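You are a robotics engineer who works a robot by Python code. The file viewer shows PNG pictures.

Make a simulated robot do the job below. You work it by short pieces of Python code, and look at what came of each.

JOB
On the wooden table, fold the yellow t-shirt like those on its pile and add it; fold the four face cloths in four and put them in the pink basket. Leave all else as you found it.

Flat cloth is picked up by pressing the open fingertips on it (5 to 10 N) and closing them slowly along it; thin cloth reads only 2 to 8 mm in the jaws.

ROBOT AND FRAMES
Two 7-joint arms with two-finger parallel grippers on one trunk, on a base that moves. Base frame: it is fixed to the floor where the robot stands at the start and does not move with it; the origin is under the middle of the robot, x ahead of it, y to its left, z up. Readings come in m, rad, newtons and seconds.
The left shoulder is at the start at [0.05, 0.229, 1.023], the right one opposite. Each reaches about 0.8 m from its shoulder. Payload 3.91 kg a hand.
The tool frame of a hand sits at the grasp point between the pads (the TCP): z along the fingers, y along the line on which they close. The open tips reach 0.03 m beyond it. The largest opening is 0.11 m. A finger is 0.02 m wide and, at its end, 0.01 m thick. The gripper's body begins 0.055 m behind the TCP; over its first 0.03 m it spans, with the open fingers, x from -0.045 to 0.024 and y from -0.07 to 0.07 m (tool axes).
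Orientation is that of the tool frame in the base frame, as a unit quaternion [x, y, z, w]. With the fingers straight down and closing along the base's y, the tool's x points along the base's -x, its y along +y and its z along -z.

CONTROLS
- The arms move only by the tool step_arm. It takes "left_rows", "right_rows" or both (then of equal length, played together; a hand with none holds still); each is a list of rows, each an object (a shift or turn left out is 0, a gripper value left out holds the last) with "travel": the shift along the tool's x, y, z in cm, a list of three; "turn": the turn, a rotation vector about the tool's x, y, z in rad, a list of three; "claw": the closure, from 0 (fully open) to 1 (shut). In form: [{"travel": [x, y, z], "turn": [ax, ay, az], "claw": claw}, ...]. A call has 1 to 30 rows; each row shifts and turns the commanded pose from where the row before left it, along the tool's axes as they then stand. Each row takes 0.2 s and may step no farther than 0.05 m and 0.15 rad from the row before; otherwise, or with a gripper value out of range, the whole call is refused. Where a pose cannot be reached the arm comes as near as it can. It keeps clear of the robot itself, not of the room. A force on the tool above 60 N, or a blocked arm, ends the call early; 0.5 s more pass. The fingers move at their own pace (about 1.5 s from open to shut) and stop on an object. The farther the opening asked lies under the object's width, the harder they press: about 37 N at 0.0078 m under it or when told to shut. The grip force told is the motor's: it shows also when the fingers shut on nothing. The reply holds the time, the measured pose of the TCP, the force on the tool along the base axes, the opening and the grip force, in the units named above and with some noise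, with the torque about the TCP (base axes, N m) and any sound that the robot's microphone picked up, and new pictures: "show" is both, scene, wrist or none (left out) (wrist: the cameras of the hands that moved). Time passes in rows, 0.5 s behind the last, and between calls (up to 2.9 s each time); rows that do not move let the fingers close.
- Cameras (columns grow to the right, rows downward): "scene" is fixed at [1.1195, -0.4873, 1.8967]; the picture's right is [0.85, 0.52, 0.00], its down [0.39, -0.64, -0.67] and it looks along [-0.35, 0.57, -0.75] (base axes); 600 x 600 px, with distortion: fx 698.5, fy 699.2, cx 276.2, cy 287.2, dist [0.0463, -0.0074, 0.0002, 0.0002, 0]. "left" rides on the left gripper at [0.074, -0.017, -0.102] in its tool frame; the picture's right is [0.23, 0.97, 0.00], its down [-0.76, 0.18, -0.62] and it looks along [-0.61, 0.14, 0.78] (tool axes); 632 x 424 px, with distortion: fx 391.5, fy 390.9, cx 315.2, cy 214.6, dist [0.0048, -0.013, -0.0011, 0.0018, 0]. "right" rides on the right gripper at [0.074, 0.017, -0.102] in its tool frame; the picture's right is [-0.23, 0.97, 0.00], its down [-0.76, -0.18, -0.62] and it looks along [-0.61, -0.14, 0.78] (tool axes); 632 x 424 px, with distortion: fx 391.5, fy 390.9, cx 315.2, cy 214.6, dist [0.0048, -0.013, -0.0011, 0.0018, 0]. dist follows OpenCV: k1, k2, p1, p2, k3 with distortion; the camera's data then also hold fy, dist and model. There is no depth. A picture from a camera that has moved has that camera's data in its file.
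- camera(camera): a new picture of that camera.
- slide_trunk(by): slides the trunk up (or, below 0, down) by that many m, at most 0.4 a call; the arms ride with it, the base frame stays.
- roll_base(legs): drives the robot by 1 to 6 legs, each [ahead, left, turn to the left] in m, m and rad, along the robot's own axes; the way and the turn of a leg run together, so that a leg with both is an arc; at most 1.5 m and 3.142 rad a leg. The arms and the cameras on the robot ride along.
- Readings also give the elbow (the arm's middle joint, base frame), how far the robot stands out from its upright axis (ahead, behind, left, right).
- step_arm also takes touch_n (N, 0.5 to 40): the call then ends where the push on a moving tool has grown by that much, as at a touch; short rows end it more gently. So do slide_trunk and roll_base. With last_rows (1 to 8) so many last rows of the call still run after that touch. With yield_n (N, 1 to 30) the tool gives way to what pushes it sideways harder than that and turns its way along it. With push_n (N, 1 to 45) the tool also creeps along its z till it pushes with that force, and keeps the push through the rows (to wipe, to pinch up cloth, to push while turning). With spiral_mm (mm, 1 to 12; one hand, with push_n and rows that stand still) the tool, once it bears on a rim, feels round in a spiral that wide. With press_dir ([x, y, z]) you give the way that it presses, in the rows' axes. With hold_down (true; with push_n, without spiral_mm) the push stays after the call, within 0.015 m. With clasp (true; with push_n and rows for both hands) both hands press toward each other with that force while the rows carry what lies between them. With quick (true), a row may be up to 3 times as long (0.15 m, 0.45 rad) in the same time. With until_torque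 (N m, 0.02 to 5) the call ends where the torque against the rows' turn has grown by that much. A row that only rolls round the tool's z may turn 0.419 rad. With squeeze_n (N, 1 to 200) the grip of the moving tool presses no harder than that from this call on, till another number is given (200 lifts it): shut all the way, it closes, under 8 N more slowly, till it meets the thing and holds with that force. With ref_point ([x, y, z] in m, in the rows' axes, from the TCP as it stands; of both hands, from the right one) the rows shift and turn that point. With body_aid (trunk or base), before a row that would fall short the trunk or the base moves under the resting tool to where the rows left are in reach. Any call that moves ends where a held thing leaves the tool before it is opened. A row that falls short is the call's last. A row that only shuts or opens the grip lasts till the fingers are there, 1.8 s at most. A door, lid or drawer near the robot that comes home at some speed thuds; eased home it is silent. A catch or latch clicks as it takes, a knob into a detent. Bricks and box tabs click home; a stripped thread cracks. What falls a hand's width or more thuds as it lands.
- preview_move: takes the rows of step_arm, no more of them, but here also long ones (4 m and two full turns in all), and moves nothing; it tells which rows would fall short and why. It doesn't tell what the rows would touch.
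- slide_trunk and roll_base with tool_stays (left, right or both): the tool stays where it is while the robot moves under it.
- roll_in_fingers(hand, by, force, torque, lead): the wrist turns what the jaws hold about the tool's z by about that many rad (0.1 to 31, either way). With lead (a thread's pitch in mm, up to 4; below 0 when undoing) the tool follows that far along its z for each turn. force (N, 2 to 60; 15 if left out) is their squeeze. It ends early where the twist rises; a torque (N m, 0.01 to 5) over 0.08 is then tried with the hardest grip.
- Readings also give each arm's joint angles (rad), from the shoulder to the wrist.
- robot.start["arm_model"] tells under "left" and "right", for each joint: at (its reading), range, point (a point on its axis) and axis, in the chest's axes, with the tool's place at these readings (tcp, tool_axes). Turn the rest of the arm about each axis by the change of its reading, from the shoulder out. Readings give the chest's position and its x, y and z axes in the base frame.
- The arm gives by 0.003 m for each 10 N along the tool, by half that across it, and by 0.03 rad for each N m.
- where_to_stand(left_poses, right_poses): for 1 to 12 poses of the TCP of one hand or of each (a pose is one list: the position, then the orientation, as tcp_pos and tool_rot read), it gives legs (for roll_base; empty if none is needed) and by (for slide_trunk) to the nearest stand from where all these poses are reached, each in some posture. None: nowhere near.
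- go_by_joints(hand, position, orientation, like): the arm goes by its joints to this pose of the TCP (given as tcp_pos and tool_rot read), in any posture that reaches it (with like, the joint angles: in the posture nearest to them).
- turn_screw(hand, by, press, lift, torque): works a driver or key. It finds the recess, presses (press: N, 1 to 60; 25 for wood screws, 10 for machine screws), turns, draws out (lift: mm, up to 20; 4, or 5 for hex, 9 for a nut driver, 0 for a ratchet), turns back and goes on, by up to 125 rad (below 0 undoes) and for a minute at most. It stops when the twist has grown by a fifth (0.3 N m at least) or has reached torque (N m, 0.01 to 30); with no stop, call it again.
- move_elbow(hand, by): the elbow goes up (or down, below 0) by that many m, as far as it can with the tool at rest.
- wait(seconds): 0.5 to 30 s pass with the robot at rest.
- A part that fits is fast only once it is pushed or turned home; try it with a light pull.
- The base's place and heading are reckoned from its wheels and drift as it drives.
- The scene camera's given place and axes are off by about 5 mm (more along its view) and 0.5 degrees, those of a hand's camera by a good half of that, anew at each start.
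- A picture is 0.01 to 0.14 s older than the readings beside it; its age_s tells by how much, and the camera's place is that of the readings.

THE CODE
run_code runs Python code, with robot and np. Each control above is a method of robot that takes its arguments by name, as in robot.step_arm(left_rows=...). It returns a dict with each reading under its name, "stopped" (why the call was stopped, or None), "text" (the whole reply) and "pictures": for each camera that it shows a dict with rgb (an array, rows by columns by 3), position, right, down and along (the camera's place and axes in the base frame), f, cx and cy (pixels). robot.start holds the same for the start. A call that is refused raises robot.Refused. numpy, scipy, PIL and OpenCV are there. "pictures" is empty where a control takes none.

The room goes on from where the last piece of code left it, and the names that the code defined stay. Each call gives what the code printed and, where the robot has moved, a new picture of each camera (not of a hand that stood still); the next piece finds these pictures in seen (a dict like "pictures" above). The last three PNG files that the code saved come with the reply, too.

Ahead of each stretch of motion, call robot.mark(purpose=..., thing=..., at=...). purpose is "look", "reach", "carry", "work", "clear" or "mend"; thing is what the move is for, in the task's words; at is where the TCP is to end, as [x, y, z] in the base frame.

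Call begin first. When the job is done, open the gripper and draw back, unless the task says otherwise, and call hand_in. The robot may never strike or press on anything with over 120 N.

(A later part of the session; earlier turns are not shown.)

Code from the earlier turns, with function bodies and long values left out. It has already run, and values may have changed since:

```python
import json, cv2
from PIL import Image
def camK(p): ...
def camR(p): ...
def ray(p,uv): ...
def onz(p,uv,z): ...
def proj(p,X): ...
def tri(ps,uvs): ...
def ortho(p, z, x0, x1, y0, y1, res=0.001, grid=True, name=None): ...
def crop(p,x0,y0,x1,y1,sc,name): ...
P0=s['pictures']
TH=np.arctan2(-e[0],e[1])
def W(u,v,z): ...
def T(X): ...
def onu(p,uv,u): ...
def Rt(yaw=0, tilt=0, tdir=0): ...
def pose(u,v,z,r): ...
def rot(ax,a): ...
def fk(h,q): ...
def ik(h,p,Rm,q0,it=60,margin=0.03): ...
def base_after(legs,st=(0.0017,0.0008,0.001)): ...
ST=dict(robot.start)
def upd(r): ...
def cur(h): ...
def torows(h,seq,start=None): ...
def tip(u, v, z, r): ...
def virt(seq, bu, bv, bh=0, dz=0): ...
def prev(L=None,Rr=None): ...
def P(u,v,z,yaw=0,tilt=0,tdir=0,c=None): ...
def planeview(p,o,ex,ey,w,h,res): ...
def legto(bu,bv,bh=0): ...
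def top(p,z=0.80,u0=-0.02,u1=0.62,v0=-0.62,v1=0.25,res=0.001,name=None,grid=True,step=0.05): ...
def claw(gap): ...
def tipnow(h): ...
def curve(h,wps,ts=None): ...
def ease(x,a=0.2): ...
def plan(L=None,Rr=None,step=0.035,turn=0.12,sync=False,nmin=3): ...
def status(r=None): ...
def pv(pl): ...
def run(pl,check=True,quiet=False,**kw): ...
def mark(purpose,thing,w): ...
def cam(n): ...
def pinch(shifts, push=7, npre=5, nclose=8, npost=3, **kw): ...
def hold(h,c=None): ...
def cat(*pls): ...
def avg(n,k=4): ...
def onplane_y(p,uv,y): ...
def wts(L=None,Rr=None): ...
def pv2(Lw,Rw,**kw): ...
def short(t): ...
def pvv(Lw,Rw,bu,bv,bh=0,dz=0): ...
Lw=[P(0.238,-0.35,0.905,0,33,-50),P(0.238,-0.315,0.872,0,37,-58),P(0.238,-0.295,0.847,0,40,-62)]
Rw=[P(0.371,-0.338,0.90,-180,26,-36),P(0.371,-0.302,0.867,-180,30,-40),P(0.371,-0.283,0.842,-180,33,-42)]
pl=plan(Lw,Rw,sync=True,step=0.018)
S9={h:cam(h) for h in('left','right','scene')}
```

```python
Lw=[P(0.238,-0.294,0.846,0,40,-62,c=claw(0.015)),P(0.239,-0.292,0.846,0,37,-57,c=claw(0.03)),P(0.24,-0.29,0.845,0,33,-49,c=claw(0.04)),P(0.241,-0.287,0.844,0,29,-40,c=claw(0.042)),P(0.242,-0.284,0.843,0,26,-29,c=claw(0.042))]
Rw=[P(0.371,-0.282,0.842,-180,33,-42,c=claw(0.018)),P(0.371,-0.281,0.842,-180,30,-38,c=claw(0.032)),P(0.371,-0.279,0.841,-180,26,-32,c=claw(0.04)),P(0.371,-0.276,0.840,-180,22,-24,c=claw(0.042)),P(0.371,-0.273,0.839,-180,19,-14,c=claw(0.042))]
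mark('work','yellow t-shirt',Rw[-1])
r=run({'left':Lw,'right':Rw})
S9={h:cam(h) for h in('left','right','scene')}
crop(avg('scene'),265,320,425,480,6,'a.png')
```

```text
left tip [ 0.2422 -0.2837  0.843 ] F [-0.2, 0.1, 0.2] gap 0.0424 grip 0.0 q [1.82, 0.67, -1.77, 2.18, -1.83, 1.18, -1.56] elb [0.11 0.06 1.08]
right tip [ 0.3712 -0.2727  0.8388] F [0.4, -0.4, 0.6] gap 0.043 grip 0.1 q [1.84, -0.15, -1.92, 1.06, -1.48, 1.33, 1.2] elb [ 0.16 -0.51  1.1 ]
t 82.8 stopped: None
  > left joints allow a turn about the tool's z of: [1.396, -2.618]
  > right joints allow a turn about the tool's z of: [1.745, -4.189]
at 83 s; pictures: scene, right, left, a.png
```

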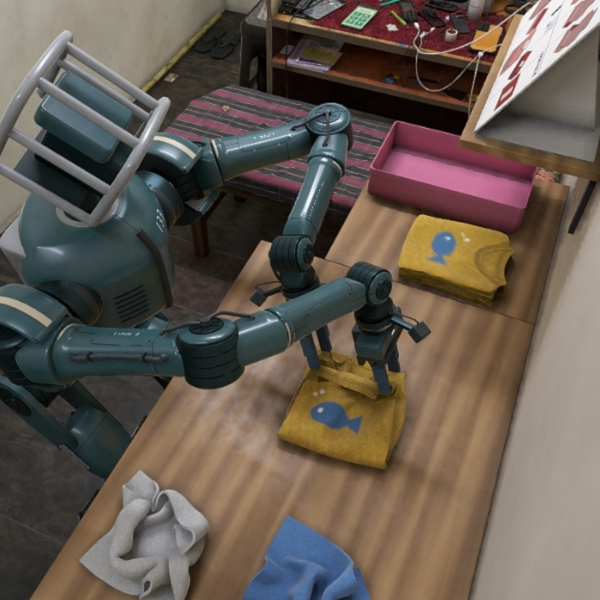

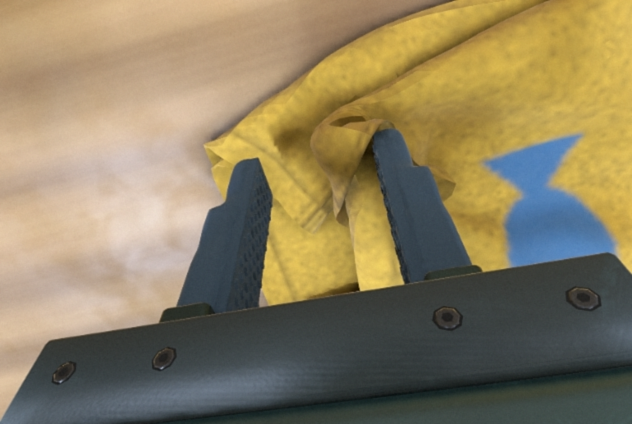

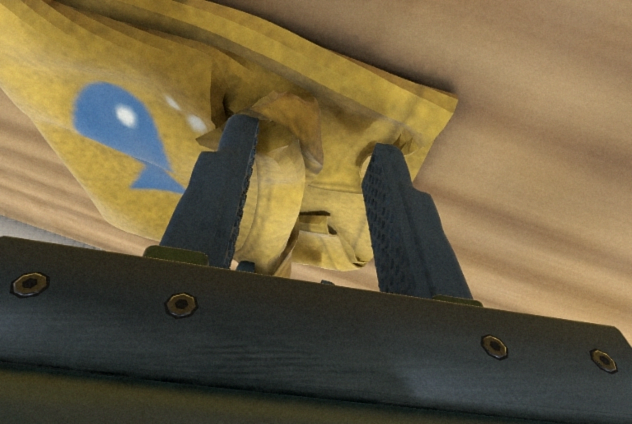

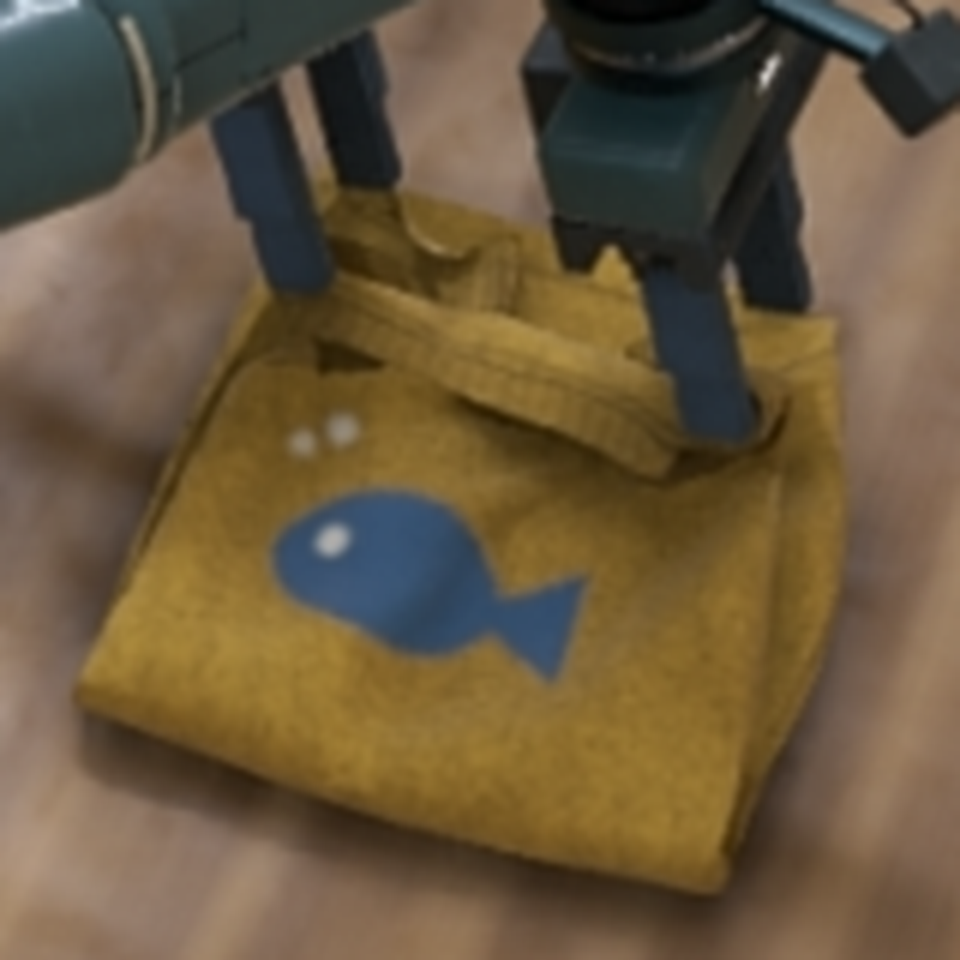

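```python
c=claw(0.03)
Lw=[P(0.246,-0.283,0.834,0,25,-20,c=c),P(0.248,-0.262,0.830,0,25,-14,c=c),P(0.247,-0.24,0.828,0,25,-12,c=c),P(0.245,-0.222,0.826,0,24,-12,c=c),P(0.244,-0.215,0.845,0,23,-12,c=c)]
Rw=[P(0.368,-0.272,0.830,-180,18,-8,c=c),P(0.367,-0.25,0.826,-180,18,-2,c=c),P(0.368,-0.228,0.824,-180,19,2,c=c),P(0.37,-0.21,0.822,-180,20,4,c=c),P(0.371,-0.204,0.84,-180,20,4,c=c)]
pl=plan(Lw,Rw,sync=True,step=0.012);print(len(pl['left']))
mark('work','yellow t-shirt',Rw[-1])
r=run(pl)
S9={h:cam(h) for h in('left','right','scene')}
crop(avg('scene'),265,320,425,480,6,'a.png')
```

```text
13
left tip [ 0.2445 -0.2152  0.8452] F [-0.3, 0.2, -0.1] gap 0.029 grip 0.0 q [1.9, 0.8, -1.83, 2.21, -1.79, 1.27, -1.69] elb [0.08 0.09 1.09]
right tip [ 0.3709 -0.2045  0.8401] F [0.1, -0.4, 0.4] gap 0.029 grip 0.1 q [1.79, -0.3, -1.87, 0.87, -1.48, 1.27, 1.18] elb [ 0.15 -0.47  1.08]
t 86.2 stopped: None
  > left joints allow a turn about the tool's z of: [1.222, -2.443]
  > right joints allow a turn about the tool's z of: [1.745, -4.189]
at 86 s; pictures: scene, right, left, a.png
```

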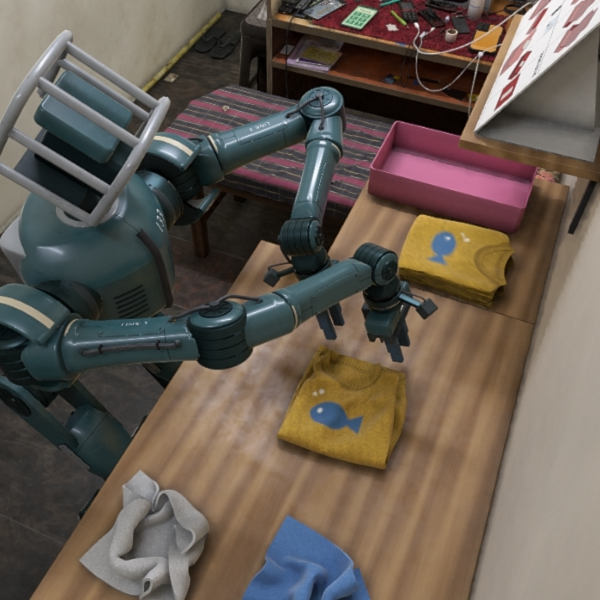

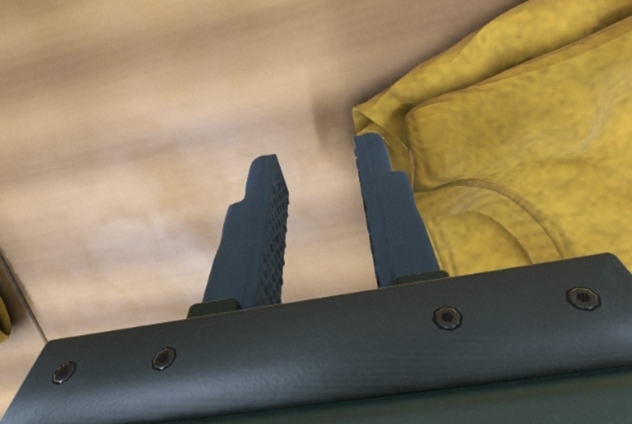

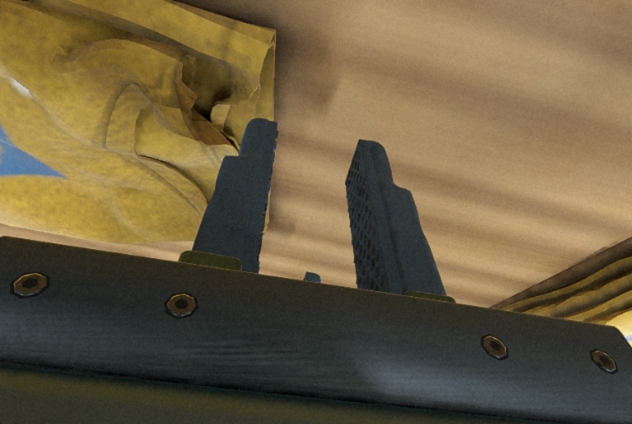

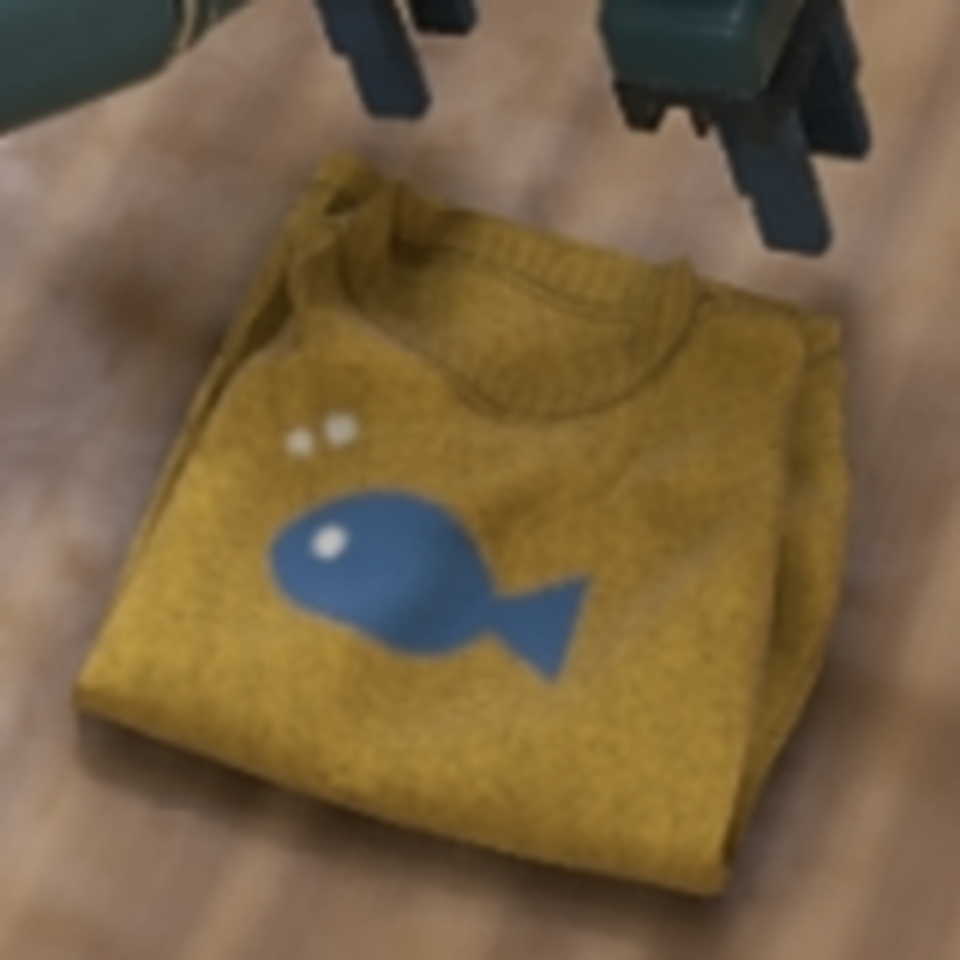

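```python
p=avg('scene')
top(p,z=0.812,name='a.png',res=0.0005,v1=0.25,v0=-0.5,u0=0.18,u1=0.56)
top(S9['left'],z=0.815,name='b.png',res=0.0003,v1=-0.15,v0=-0.4,u0=0.18,u1=0.42)
top(S9['right'],z=0.808,name='c.png',res=0.0003,v1=-0.15,v0=-0.4,u0=0.24,u1=0.48);
```

```text
at 86 s; pictures: a.png, b.png, c.png
```

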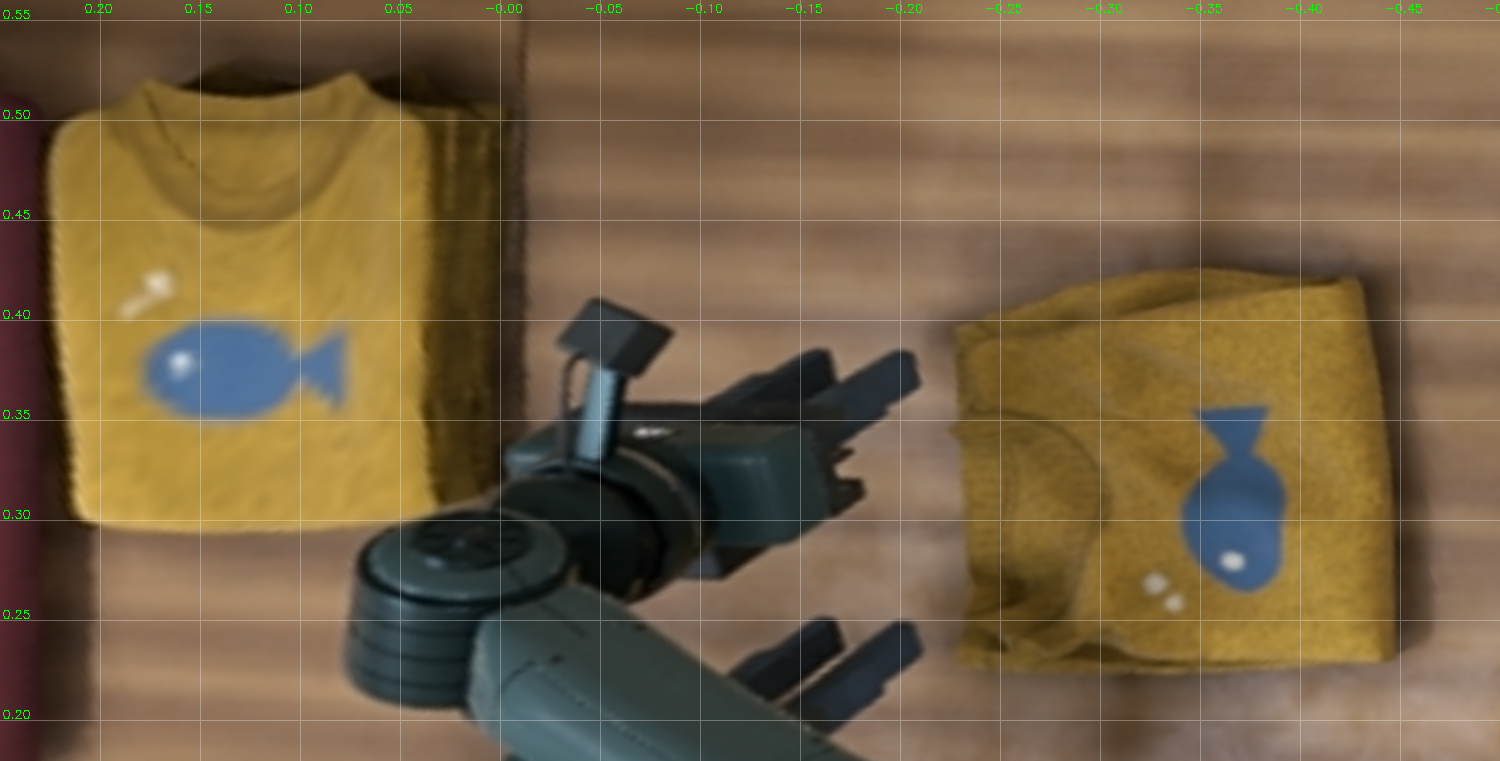

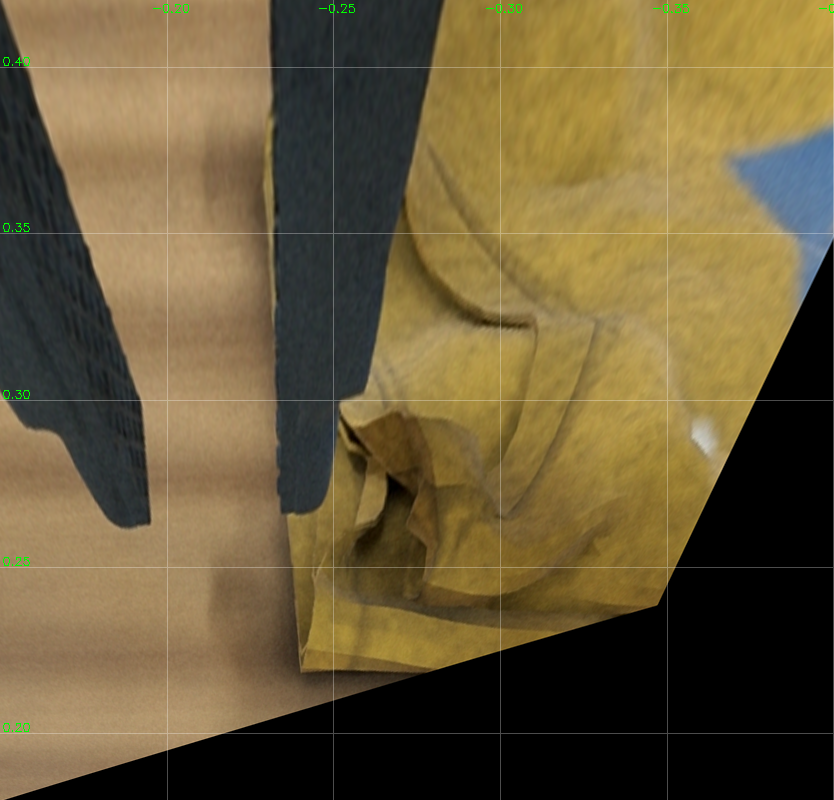

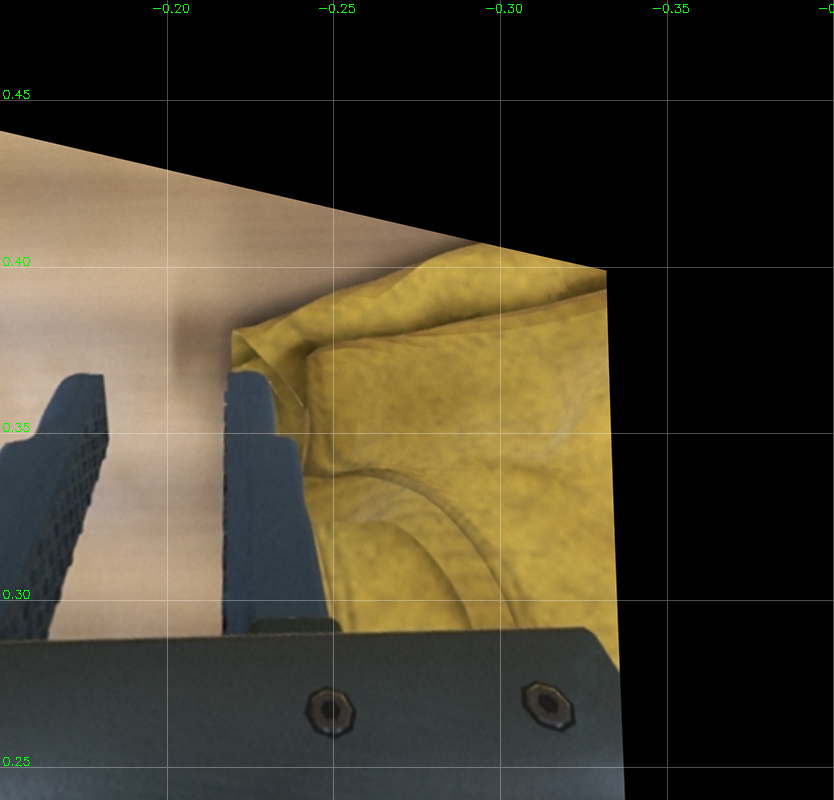

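```python
def Pl(u,v,z,yaw,lu,lv,c=None):
    # lean given as components (deg) toward +u and +v
    return P(u,v,z,yaw,float(np.hypot(lu,lv)),float(np.degrees(np.arctan2(lv,lu))),c)
def pair(cu,cv,z,ang,d,fl,sl_l,sl_r,dzl=0.004,c=None):
    # ang: direction of the collar (deg, 0=+u). fl: lean toward the collar; sl: lean toward the right hand's side
    a=np.radians(ang);f=np.array([np.cos(a),np.sin(a)]);s=np.array([np.sin(a),-np.cos(a)])
    out=[]
    for sg,sl,yw,dz in((-1,sl_l,ang-90,dzl),(1,sl_r,ang-270,0)):
        p=np.array([cu,cv])+sg*s*d/2;l=f*fl+s*sl
        out.append(Pl(p[0],p[1],z+dz,yw,l[0],l[1],c))
    return out
g=pair(0.31,-0.265,0.815,90,0.115,-5,22,17)
seq=[g,pair(0.31,-0.30,0.92,90,0.115,5,22,17),pair(0.30,-0.35,1.03,85,0.115,12,20,15),pair(0.27,-0.38,1.04,55,0.115,25,16,8),pair(0.25,-0.42,1.04,25,0.115,38,14,4),pair(0.25,-0.45,1.04,0,0.115,48,12,2)]
for k in range(1,7):print(k,short(prev([s[0] for s in seq[:k]],[s[1] for s in seq[:k]])))
x,y,t=ST['robot x, y, heading'];print(T([x,y,0]))
for bu,bv,bh,dz in [(-0.16,0.22,0,0),(-0.16,0.22,-15,0),(-0.2,0.22,-10,0),(-0.16,0.22,-10,-0.06)]:
    s2=[pair(0.28,0.10,1.03,0,0.115,50,12,2),pair(0.385,0.10,0.93,0,0.115,52,12,2),pair(0.465,0.10,0.86,0,0.115,42,10,2)]
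    Lq=[s[0] for s in seq[:5]]+virt([s[0] for s in s2],bu,bv,bh,dz);Rq=[s[1] for s in seq[:5]]+virt([s[1] for s in s2],bu,bv,bh,dz)
    print(bu,bv,bh,dz,short(prev(Lq,Rq)))
```

```text
1 every row is in reach
2 every row is in reach
3 every row is in reach
4 every row is in reach
5 every row is in reach
6 every row is in reach
[-0.18835563 -0.34584222  0.        ]
-0.16 0.22 0 0 every row is in reach
-0.16 0.22 -15 0 every row is in reach
-0.2 0.22 -10 0 left : row 8 (row 8: joint 3, 7 at its end (1 is at the shoulder); short by 0.006 m and 0.017 rad; the last pose is in reach with the trunk moved by 
-0.16 0.22 -10 -0.06 left : row 8 (row 8: joint 7 at its end (1 is at the shoulder); short by 0.012 m and 0.017 rad; the last pose is in reach with the trunk moved by -0.
at 86 s; pictures: scene
```

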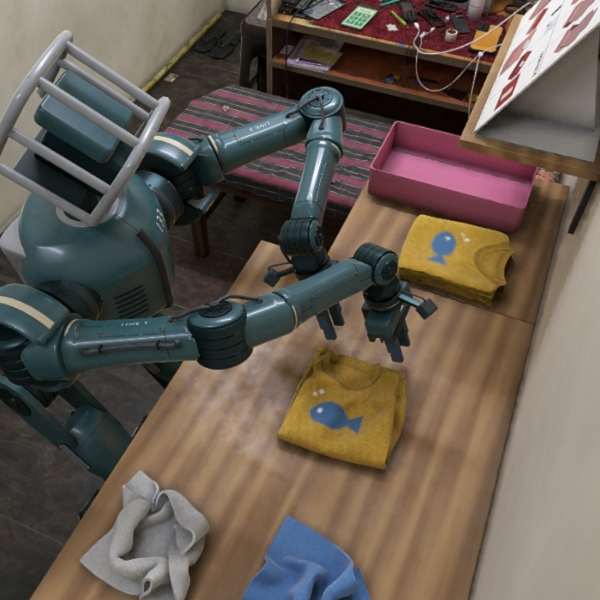

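```python
cl=claw(0.06);cr=claw(0.056)
Lw=[Pl(0.25,-0.262,0.862,0,21,-5,cl),Pl(0.252,-0.276,0.848,0,20,-5,cl),Pl(0.252,-0.276,0.822,0,20,-5,cl)]
Rw=[Pl(0.368,-0.24,0.85,-180,15,-3,cr),Pl(0.367,-0.2535,0.84,-180,12,-5,cr),Pl(0.367,-0.2535,0.816,-180,12,-5,cr)]
mark('reach','yellow t-shirt',Rw[-1])
r=run(plan(Lw,Rw,sync=True,step=0.016))
```

```text
left tip [ 0.2518 -0.2763  0.8227] F [-0.1, 0.1, 0.5] gap 0.0586 grip 0.0 q [1.83, 0.58, -1.83, 2.08, -1.79, 1.25, -1.58] elb [0.12 0.03 1.09]
right tip [ 0.3673 -0.2532  0.8156] F [0.2, -0.4, 0.5] gap 0.055 grip 0.0 q [1.74, -0.25, -1.89, 0.85, -1.43, 1.39, 1.08] elb [ 0.15 -0.48  1.07]
t 88.3 stopped: None
  > left joints allow a turn about the tool's z of: [1.396, -2.967]
  > right joints allow a turn about the tool's z of: [1.92, -4.014]
at 88 s; pictures: scene, right, left
```

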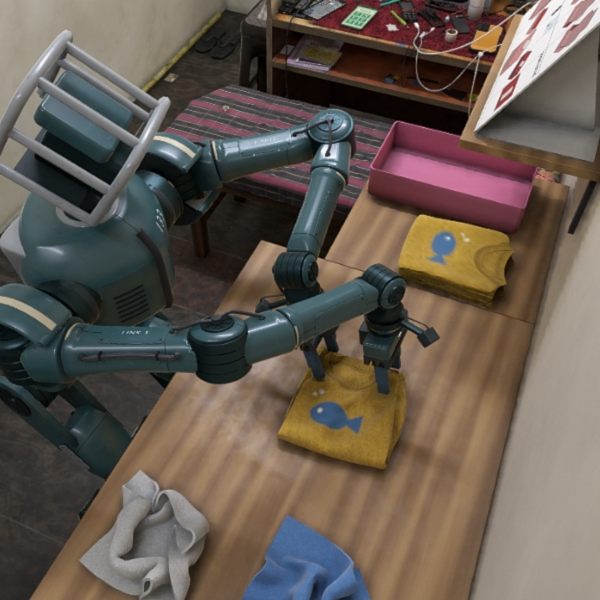

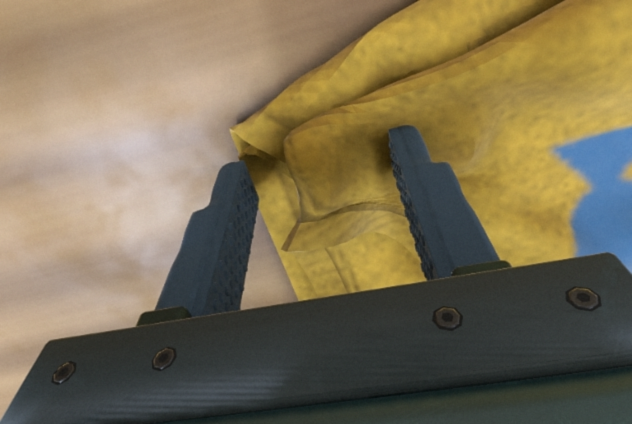

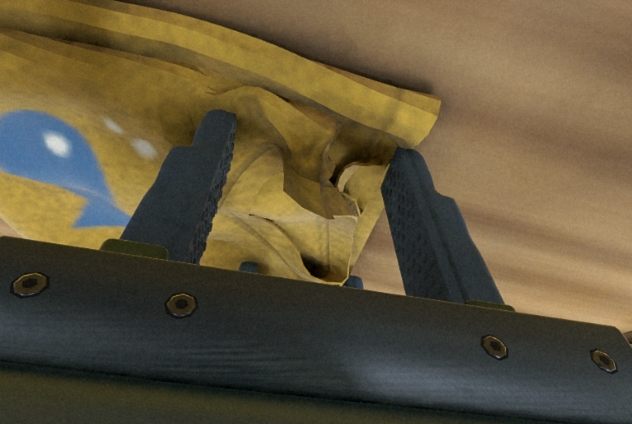

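```python
r=pinch({'left':(0.0,-0.017),'right':(0,-0.016)},push=8,npre=6,nclose=9)
crop(avg('scene'),265,320,425,480,6,'a.png')
```

```text
left tip [ 0.2554 -0.294   0.8174] F [0.3, 2.3, 9.1] gap 0.0088 grip 36.9 q [1.81, 0.51, -1.83, 2.04, -1.8, 1.26, -1.56] elb [0.14 0.01 1.08]
right tip [ 0.3698 -0.2695  0.8057] F [-1.3, 1.3, 7.5] gap 0.0078 grip 34.6 q [1.74, -0.19, -1.9, 0.91, -1.44, 1.36, 1.08] elb [ 0.16 -0.5   1.07]
t 92.0 stopped: None
  > left joints allow a turn about the tool's z of: [1.396, -2.967]
  > right joints allow a turn about the tool's z of: [1.92, -4.014]
at 92 s; pictures: scene, right, left, a.png
```

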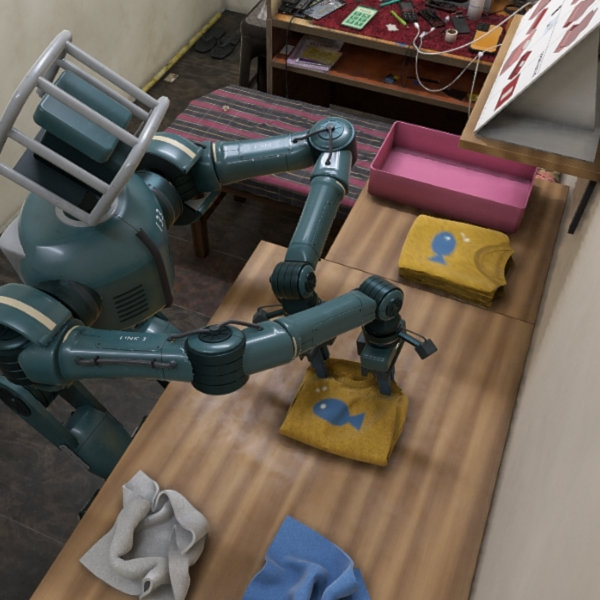

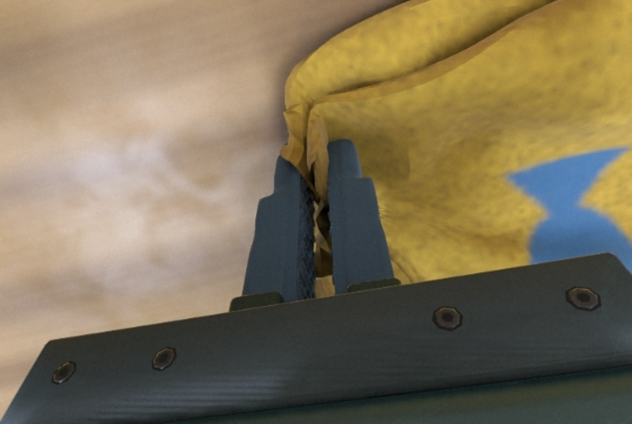

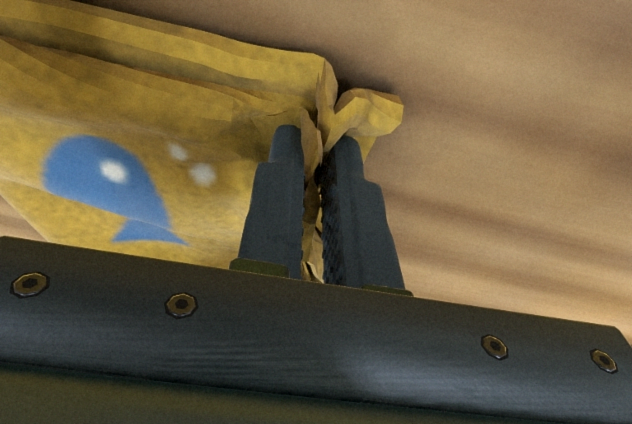

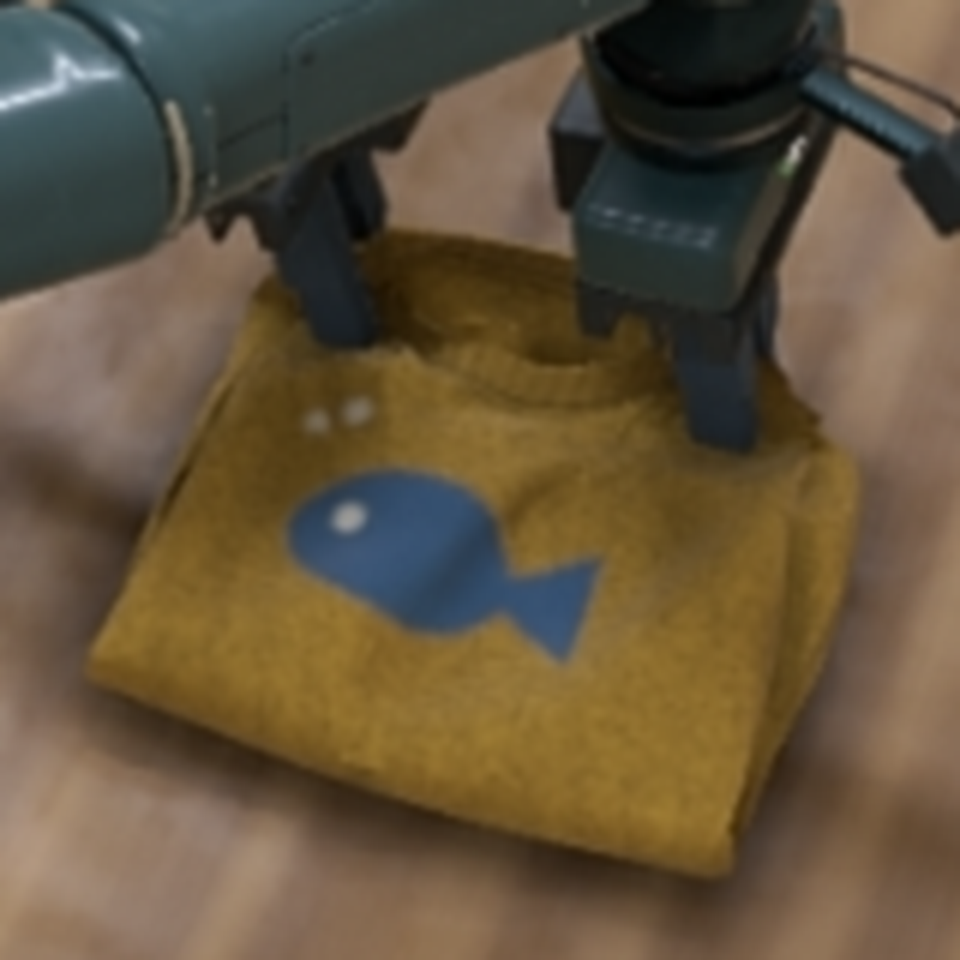

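```python
status()
Lw=[Pl(0.255,-0.305,0.87,0,20,-2),Pl(0.252,-0.335,0.94,0,20,4),Pl(0.247,-0.365,1.01,0,19,10)]
Rw=[Pl(0.368,-0.281,0.86,-180,12,-2),Pl(0.365,-0.311,0.932,-180,12,4),Pl(0.36,-0.341,1.003,-180,12,10)]
pl=plan(Lw,Rw,sync=True,step=0.025);print(len(pl['left']))
mark('carry','yellow t-shirt',Rw[-1])
r=run(pl)
crop(avg('scene'),240,270,440,470,5,'a.png')
```

```text
left tip [ 0.2554 -0.294   0.8174] F [0.3, 2.3, 9.1] gap 0.0088 grip 36.9 q [1.81, 0.51, -1.83, 2.04, -1.8, 1.26, -1.56] elb [0.14 0.01 1.08]
right tip [ 0.3698 -0.2695  0.8057] F [-1.3, 1.3, 7.5] gap 0.0078 grip 34.6 q [1.74, -0.19, -1.9, 0.91, -1.44, 1.36, 1.08] elb [ 0.16 -0.5   1.07]
11
left tip [ 0.2466 -0.3647  1.0062] F [-0.1, 0.3, -0.2] gap 0.0085 grip 36.8 q [2.14, 0.11, -1.61, 1.56, -1.35, 1.73, -1.73] elb [ 0.12 -0.11  1.19]
right tip [ 0.3597 -0.341   0.9996] F [0.1, -0.2, 0.3] gap 0.0077 grip 34.8 q [2.01, 0.19, -1.64, 1.18, -1.26, 1.49, 1.0] elb [ 0.14 -0.62  1.15]
t 95.0 stopped: None
  > left joints allow a turn about the tool's z of: [1.222, -2.094]
  > right joints allow a turn about the tool's z of: [2.094, -4.014]
at 95 s; pictures: scene, right, left, a.png
```

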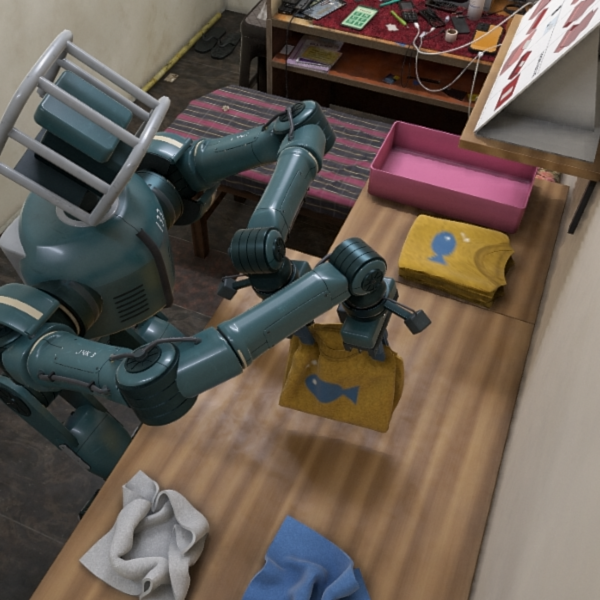

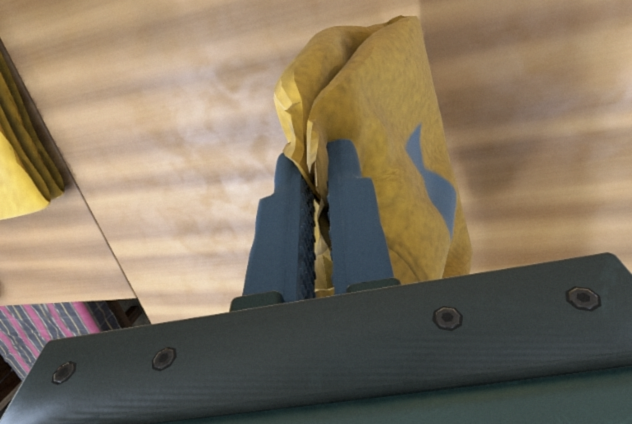

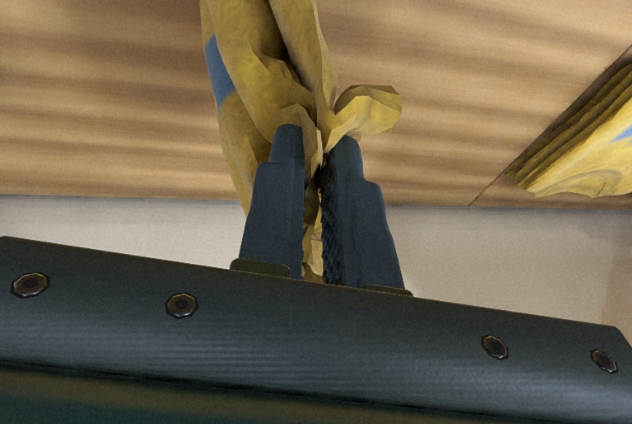

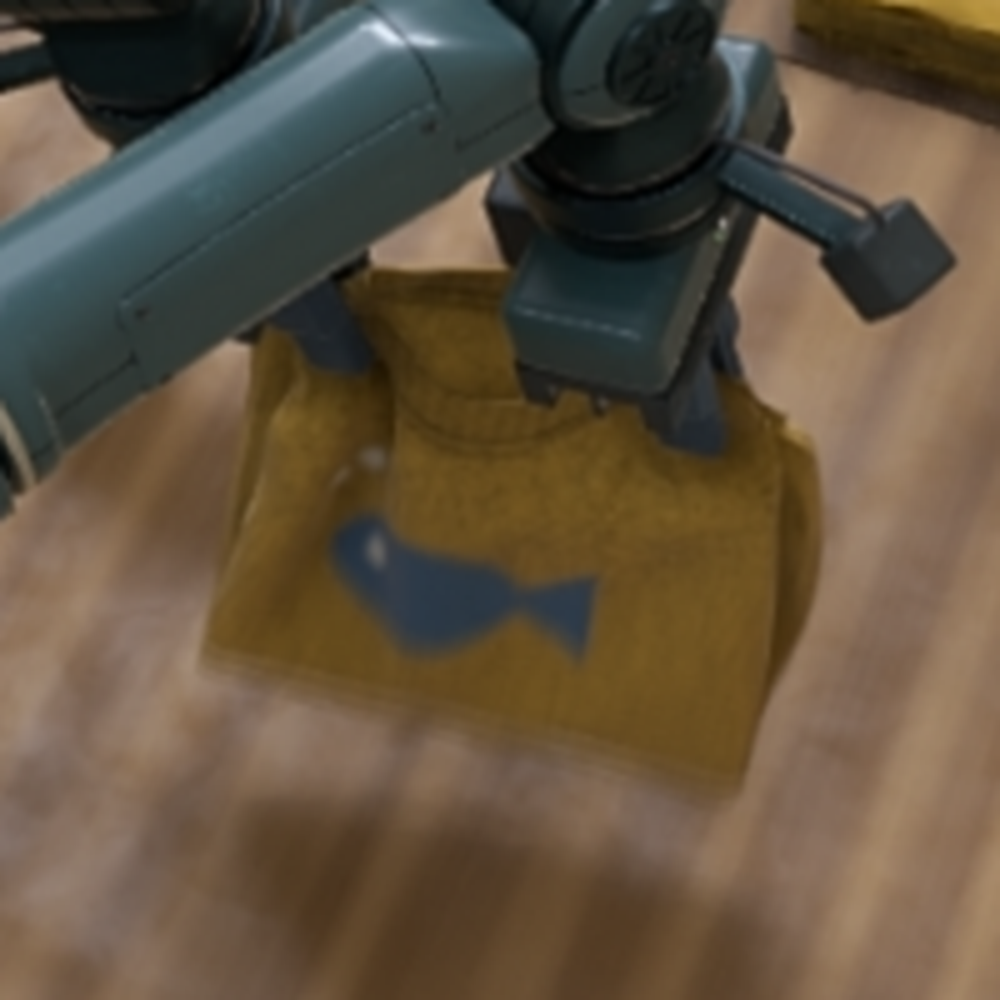

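```python
OFFL=np.array([0.002,-0.015,0.005])
def pair2(cu,cv,z,ang,fl,sl_l,sl_r,d=0.113,df=0.009,yl=0,c=None):
    a=np.radians(ang);f=np.array([np.cos(a),np.sin(a)]);s=np.array([np.sin(a),-np.cos(a)])
    out=[]
    for sg,sl,yw,off in((-1,sl_l,ang-90+yl,OFFL),(1,sl_r,ang-270,np.zeros(3))):
        p=np.array([cu,cv])+sg*(s*d+f*df)/2+off[:2];l=f*fl+s*sl
        out.append(Pl(p[0],p[1],z+off[2],yw,l[0],l[1],c))
    return out
seq=[pair2(0.29,-0.36,1.02,70,18,18,10,yl=2),pair2(0.27,-0.39,1.03,40,32,15,6,yl=6),pair2(0.25,-0.42,1.03,7,46,13,3,yl=10)]
print(short(prev([s[0] for s in seq],[s[1] for s in seq])))
for bu,bv,bh in [(-0.16,0.23,-7),(-0.18,0.25,-7),(-0.18,0.21,-7),(-0.14,0.25,-7),(-0.16,0.23,0),(-0.18,0.25,0),(-0.17,0.25,-12)]:
    s2=[pair2(0.29,0.10,1.02,0,48,12,2,yl=10),pair2(0.385,0.10,0.93,0,50,12,2,yl=10),pair2(0.465,0.10,0.86,0,41,10,2,yl=10),pair2(0.51,0.10,0.865,0,41,10,2,yl=10)]
    Lq=[s[0] for s in seq]+virt([s[0] for s in s2],bu,bv,bh);Rq=[s[1] for s in seq]+virt([s[1] for s in s2],bu,bv,bh)
    print(bu,bv,bh,short(prev(Lq,Rq)))
```

```text
every row is in reach
-0.16 0.23 -7 left : row 7 (row 7: joint 7 at its end (1 is at the shoulder); short by 0.008 m and 0.0 rad; the last pose is in reach with the trunk moved by 0.1 m
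-0.18 0.25 -7 left : row 7 (row 7: joint 7 at its end (1 is at the shoulder); short by 0.031 m and 0.0 rad; the last pose is in reach with the trunk moved by 0.1 m
-0.18 0.21 -7 left : row 7 (row 7: joint 7 at its end (1 is at the shoulder); short by 0.025 m and 0.0 rad; the last pose is in reach with the trunk moved by 0.1 m
-0.14 0.25 -7 every row is in reach
-0.16 0.23 0 left : row 7 (row 7: joint 7 at its end (1 is at the shoulder); short by 0.036 m and 0.0 rad; the last pose is in reach with the trunk moved by 0.05 
-0.18 0.25 0 left : row 6, 7 (row 6: joint 7 at its end (1 is at the shoulder); short by 0.015 m and 0.017 rad; the last pose is in reach with the trunk moved by 
-0.17 0.25 -12 every row is in reach
at 96 s; pictures: scene
```

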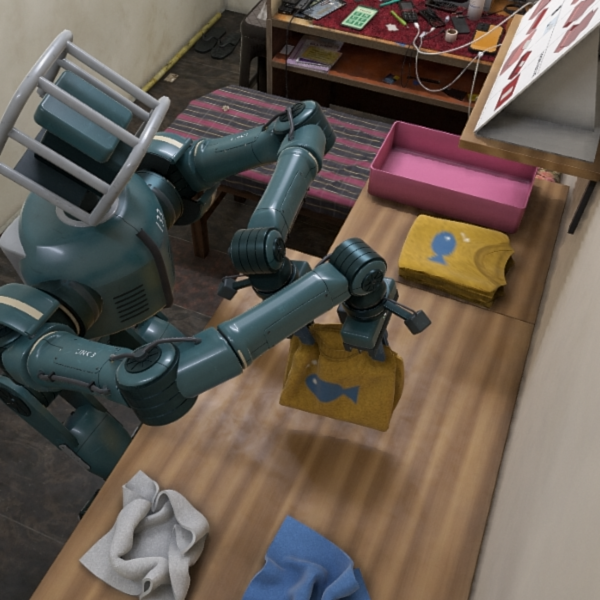

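```python
seq=[pair2(0.29,-0.36,1.02,70,18,18,10,yl=2),pair2(0.268,-0.39,1.03,40,32,15,6,yl=6),pair2(0.245,-0.42,1.03,9,44,13,3,yl=10)]
pl=plan([s[0] for s in seq],[s[1] for s in seq],sync=True,step=0.03,turn=0.11);print(len(pl['left']))
mark('carry','yellow t-shirt',P(0.26,0.05,1.03))
r=run(pl)
def legs_to(pts):
    x,y,t=ST['robot x, y, heading'];out=[]
    for bu,bv,bh in pts:
        w=W(bu,bv,0);d=w[:2]-np.array([x,y]);t2=TH+np.radians(bh)
        out.append([float(d[0]*np.cos(t)+d[1]*np.sin(t)),float(-d[0]*np.sin(t)+d[1]*np.cos(t)),float(t2-t)])
        x,y,t=w[0],w[1],t2
    return out
def where():
    x,y,t=ST['robot x, y, heading'];return T([x,y,0])[:2].round(3),round(float(np.degrees(t-TH)),1)
print(legs_to([(-0.35,-0.2,0),(-0.35,0.17,0),(-0.26,0.24,-9)]))
```

```text
17
left tip [ 0.2342 -0.3796  1.0357] F [-0.3, 0.4, -0.2] gap 0.0082 grip 36.9 q [2.21, 0.26, -1.55, 2.0, -1.73, 1.52, -2.6] elb [ 0.11 -0.06  1.2 ]
right tip [ 0.2591 -0.4748  1.0297] F [0.5, -1.0, 0.6] gap 0.0074 grip 32.6 q [2.35, 0.77, -1.78, 2.21, -1.66, 1.35, 2.88] elb [ 0.03 -0.78  1.19]
t 99.5 stopped: None
  > left joints allow a turn about the tool's z of: [0.349, -2.269]
  > right joints allow a turn about the tool's z of: [0.0, -5.76]
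[[-0.1611989224045195, 0.1463344212396819, -0.0030491582126357386], [-2.0816681711721685e-17, 0.37000000000000005, 0.0], [0.08999999999999994, 0.06999999999999997, -0.15707963267948966]]
at 100 s; pictures: scene, right, left
```

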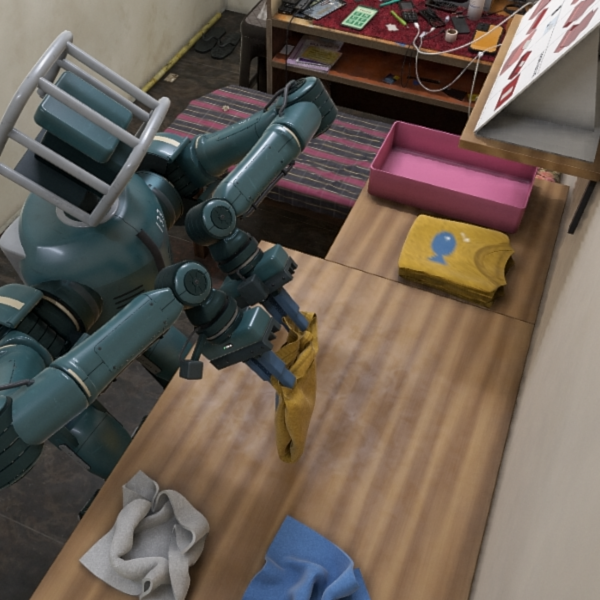

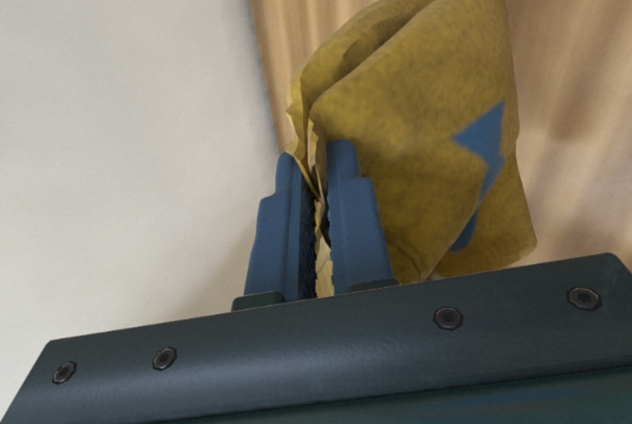

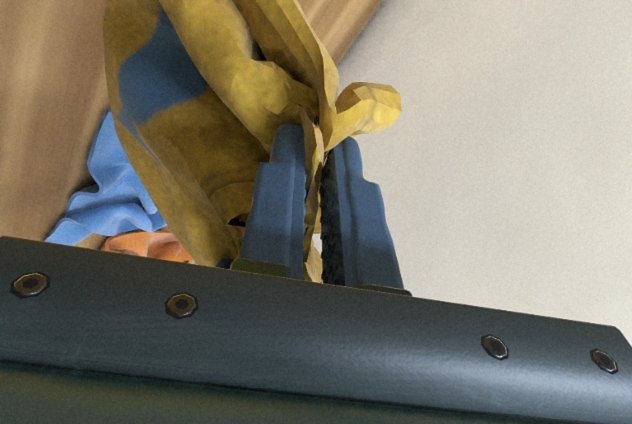

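```python
mark('carry','yellow t-shirt',P(0.26,0.05,1.03))
r=upd(robot.roll_base(legs=legs_to([(-0.35,-0.22,0),(-0.35,0.16,0),(-0.29,0.24,-9),(-0.17,0.24,-9)])));status(r);print(where())
```

```text
left tip [0.1164 0.1232 1.0354] F [-0.6, 0.3, 0.0] gap 0.0082 grip 35.9 q [2.21, 0.26, -1.55, 2.0, -1.73, 1.52, -2.6] elb [0.02 0.45 1.2 ]
right tip [0.1313 0.0265 1.0297] F [0.2, -1.0, 0.5] gap 0.0074 grip 32.2 q [2.35, 0.77, -1.78, 2.21, -1.66, 1.35, 2.89] elb [-0.12 -0.25  1.19]
t 110.5 stopped: stopped in leg 3: the robot was blocked (base on something outside, left, 0.43 m up); the commanded pose is now the measured one
  > stops so far: 1
  > stopped in leg 3: the robot was blocked (base on something outside, left, 0.43 m up); the commanded pose is now the measured one
(array([-0.299,  0.198]), -5.6)
at 111 s; pictures: scene, right, left
```

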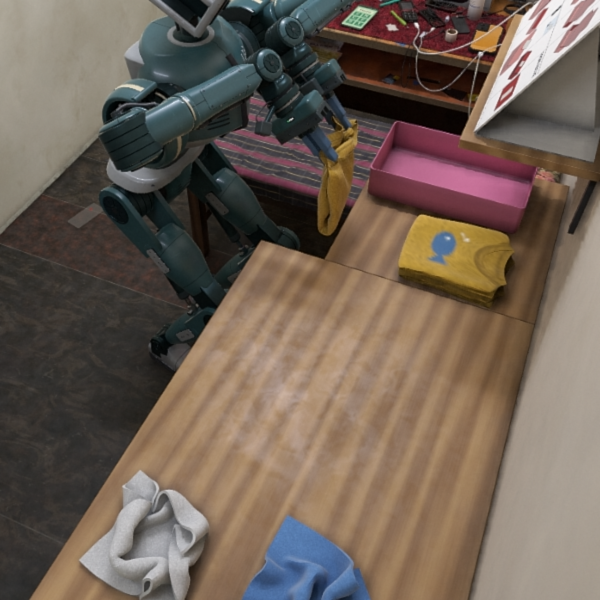

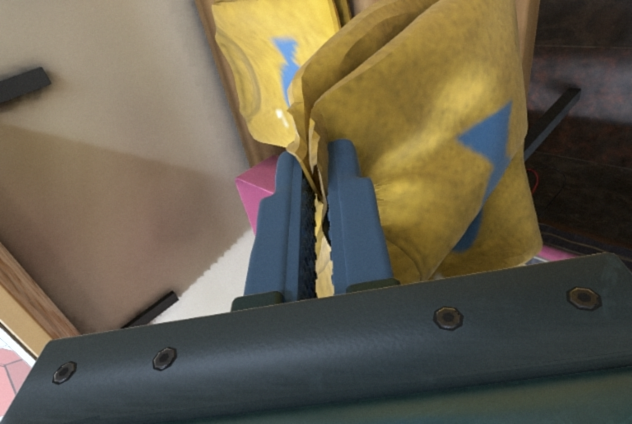

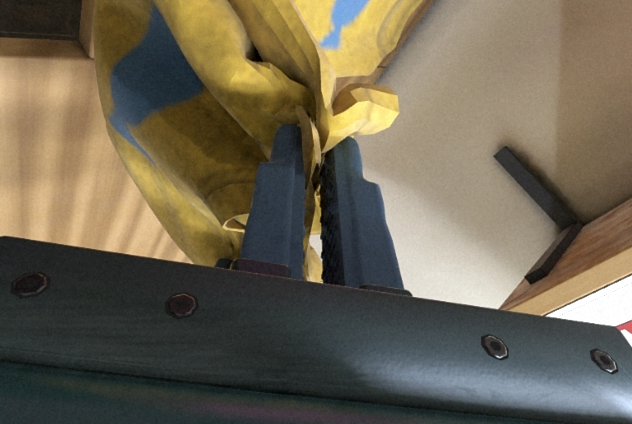

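```python
S10={h:cam(h) for h in('left','right')};S10['scene']=avg('scene')
p=S10['scene'];img=cv2.resize(p['rgb'][0:400,80:400],None,fx=3.5,fy=3.5,interpolation=cv2.INTER_CUBIC)
for h in('left','right'):
    pp,rr=cur(h)
    for off in([0,0,0.03],[0,0,-0.19]):
        uv=proj(p,pp+rr.apply(off))[0];cv2.circle(img,(int((uv[0]+.5-80)*3.5),int((uv[1]+.5)*3.5)),5,(255,0,0),-1)
x,y,t=ST['robot x, y, heading']
for a,l,z in[(0,0,0),(0,0.13,0),(0,-0.13,0),(0.2,0.13,0.45),(0.2,-0.13,0.45),(0.3,0.13,0.45),(0.3,-0.13,0.45),(0.2,0.3,0.43)]:
    uv=proj(p,[x+a*np.cos(t)-l*np.sin(t),y+a*np.sin(t)+l*np.cos(t),z])[0];q=(int((uv[0]+.5-80)*3.5),int((uv[1]+.5)*3.5));cv2.circle(img,q,5,(0,255,0),-1);cv2.putText(img,str((a,l,z)),q,0,0.45,(0,255,0),1)
Image.fromarray(img).save('a.png')
crop(P0['scene'],140,80,400,280,5,'b.png')
d=cv2.absdiff(p['rgb'],P0['scene']['rgb']);print('bench change',d[100:200,330:370].mean(), d[232:256,196:208].mean())
```

```text
bench change 20.672333333333334 6.782407407407407
at 114 s; pictures: a.png, b.png
```

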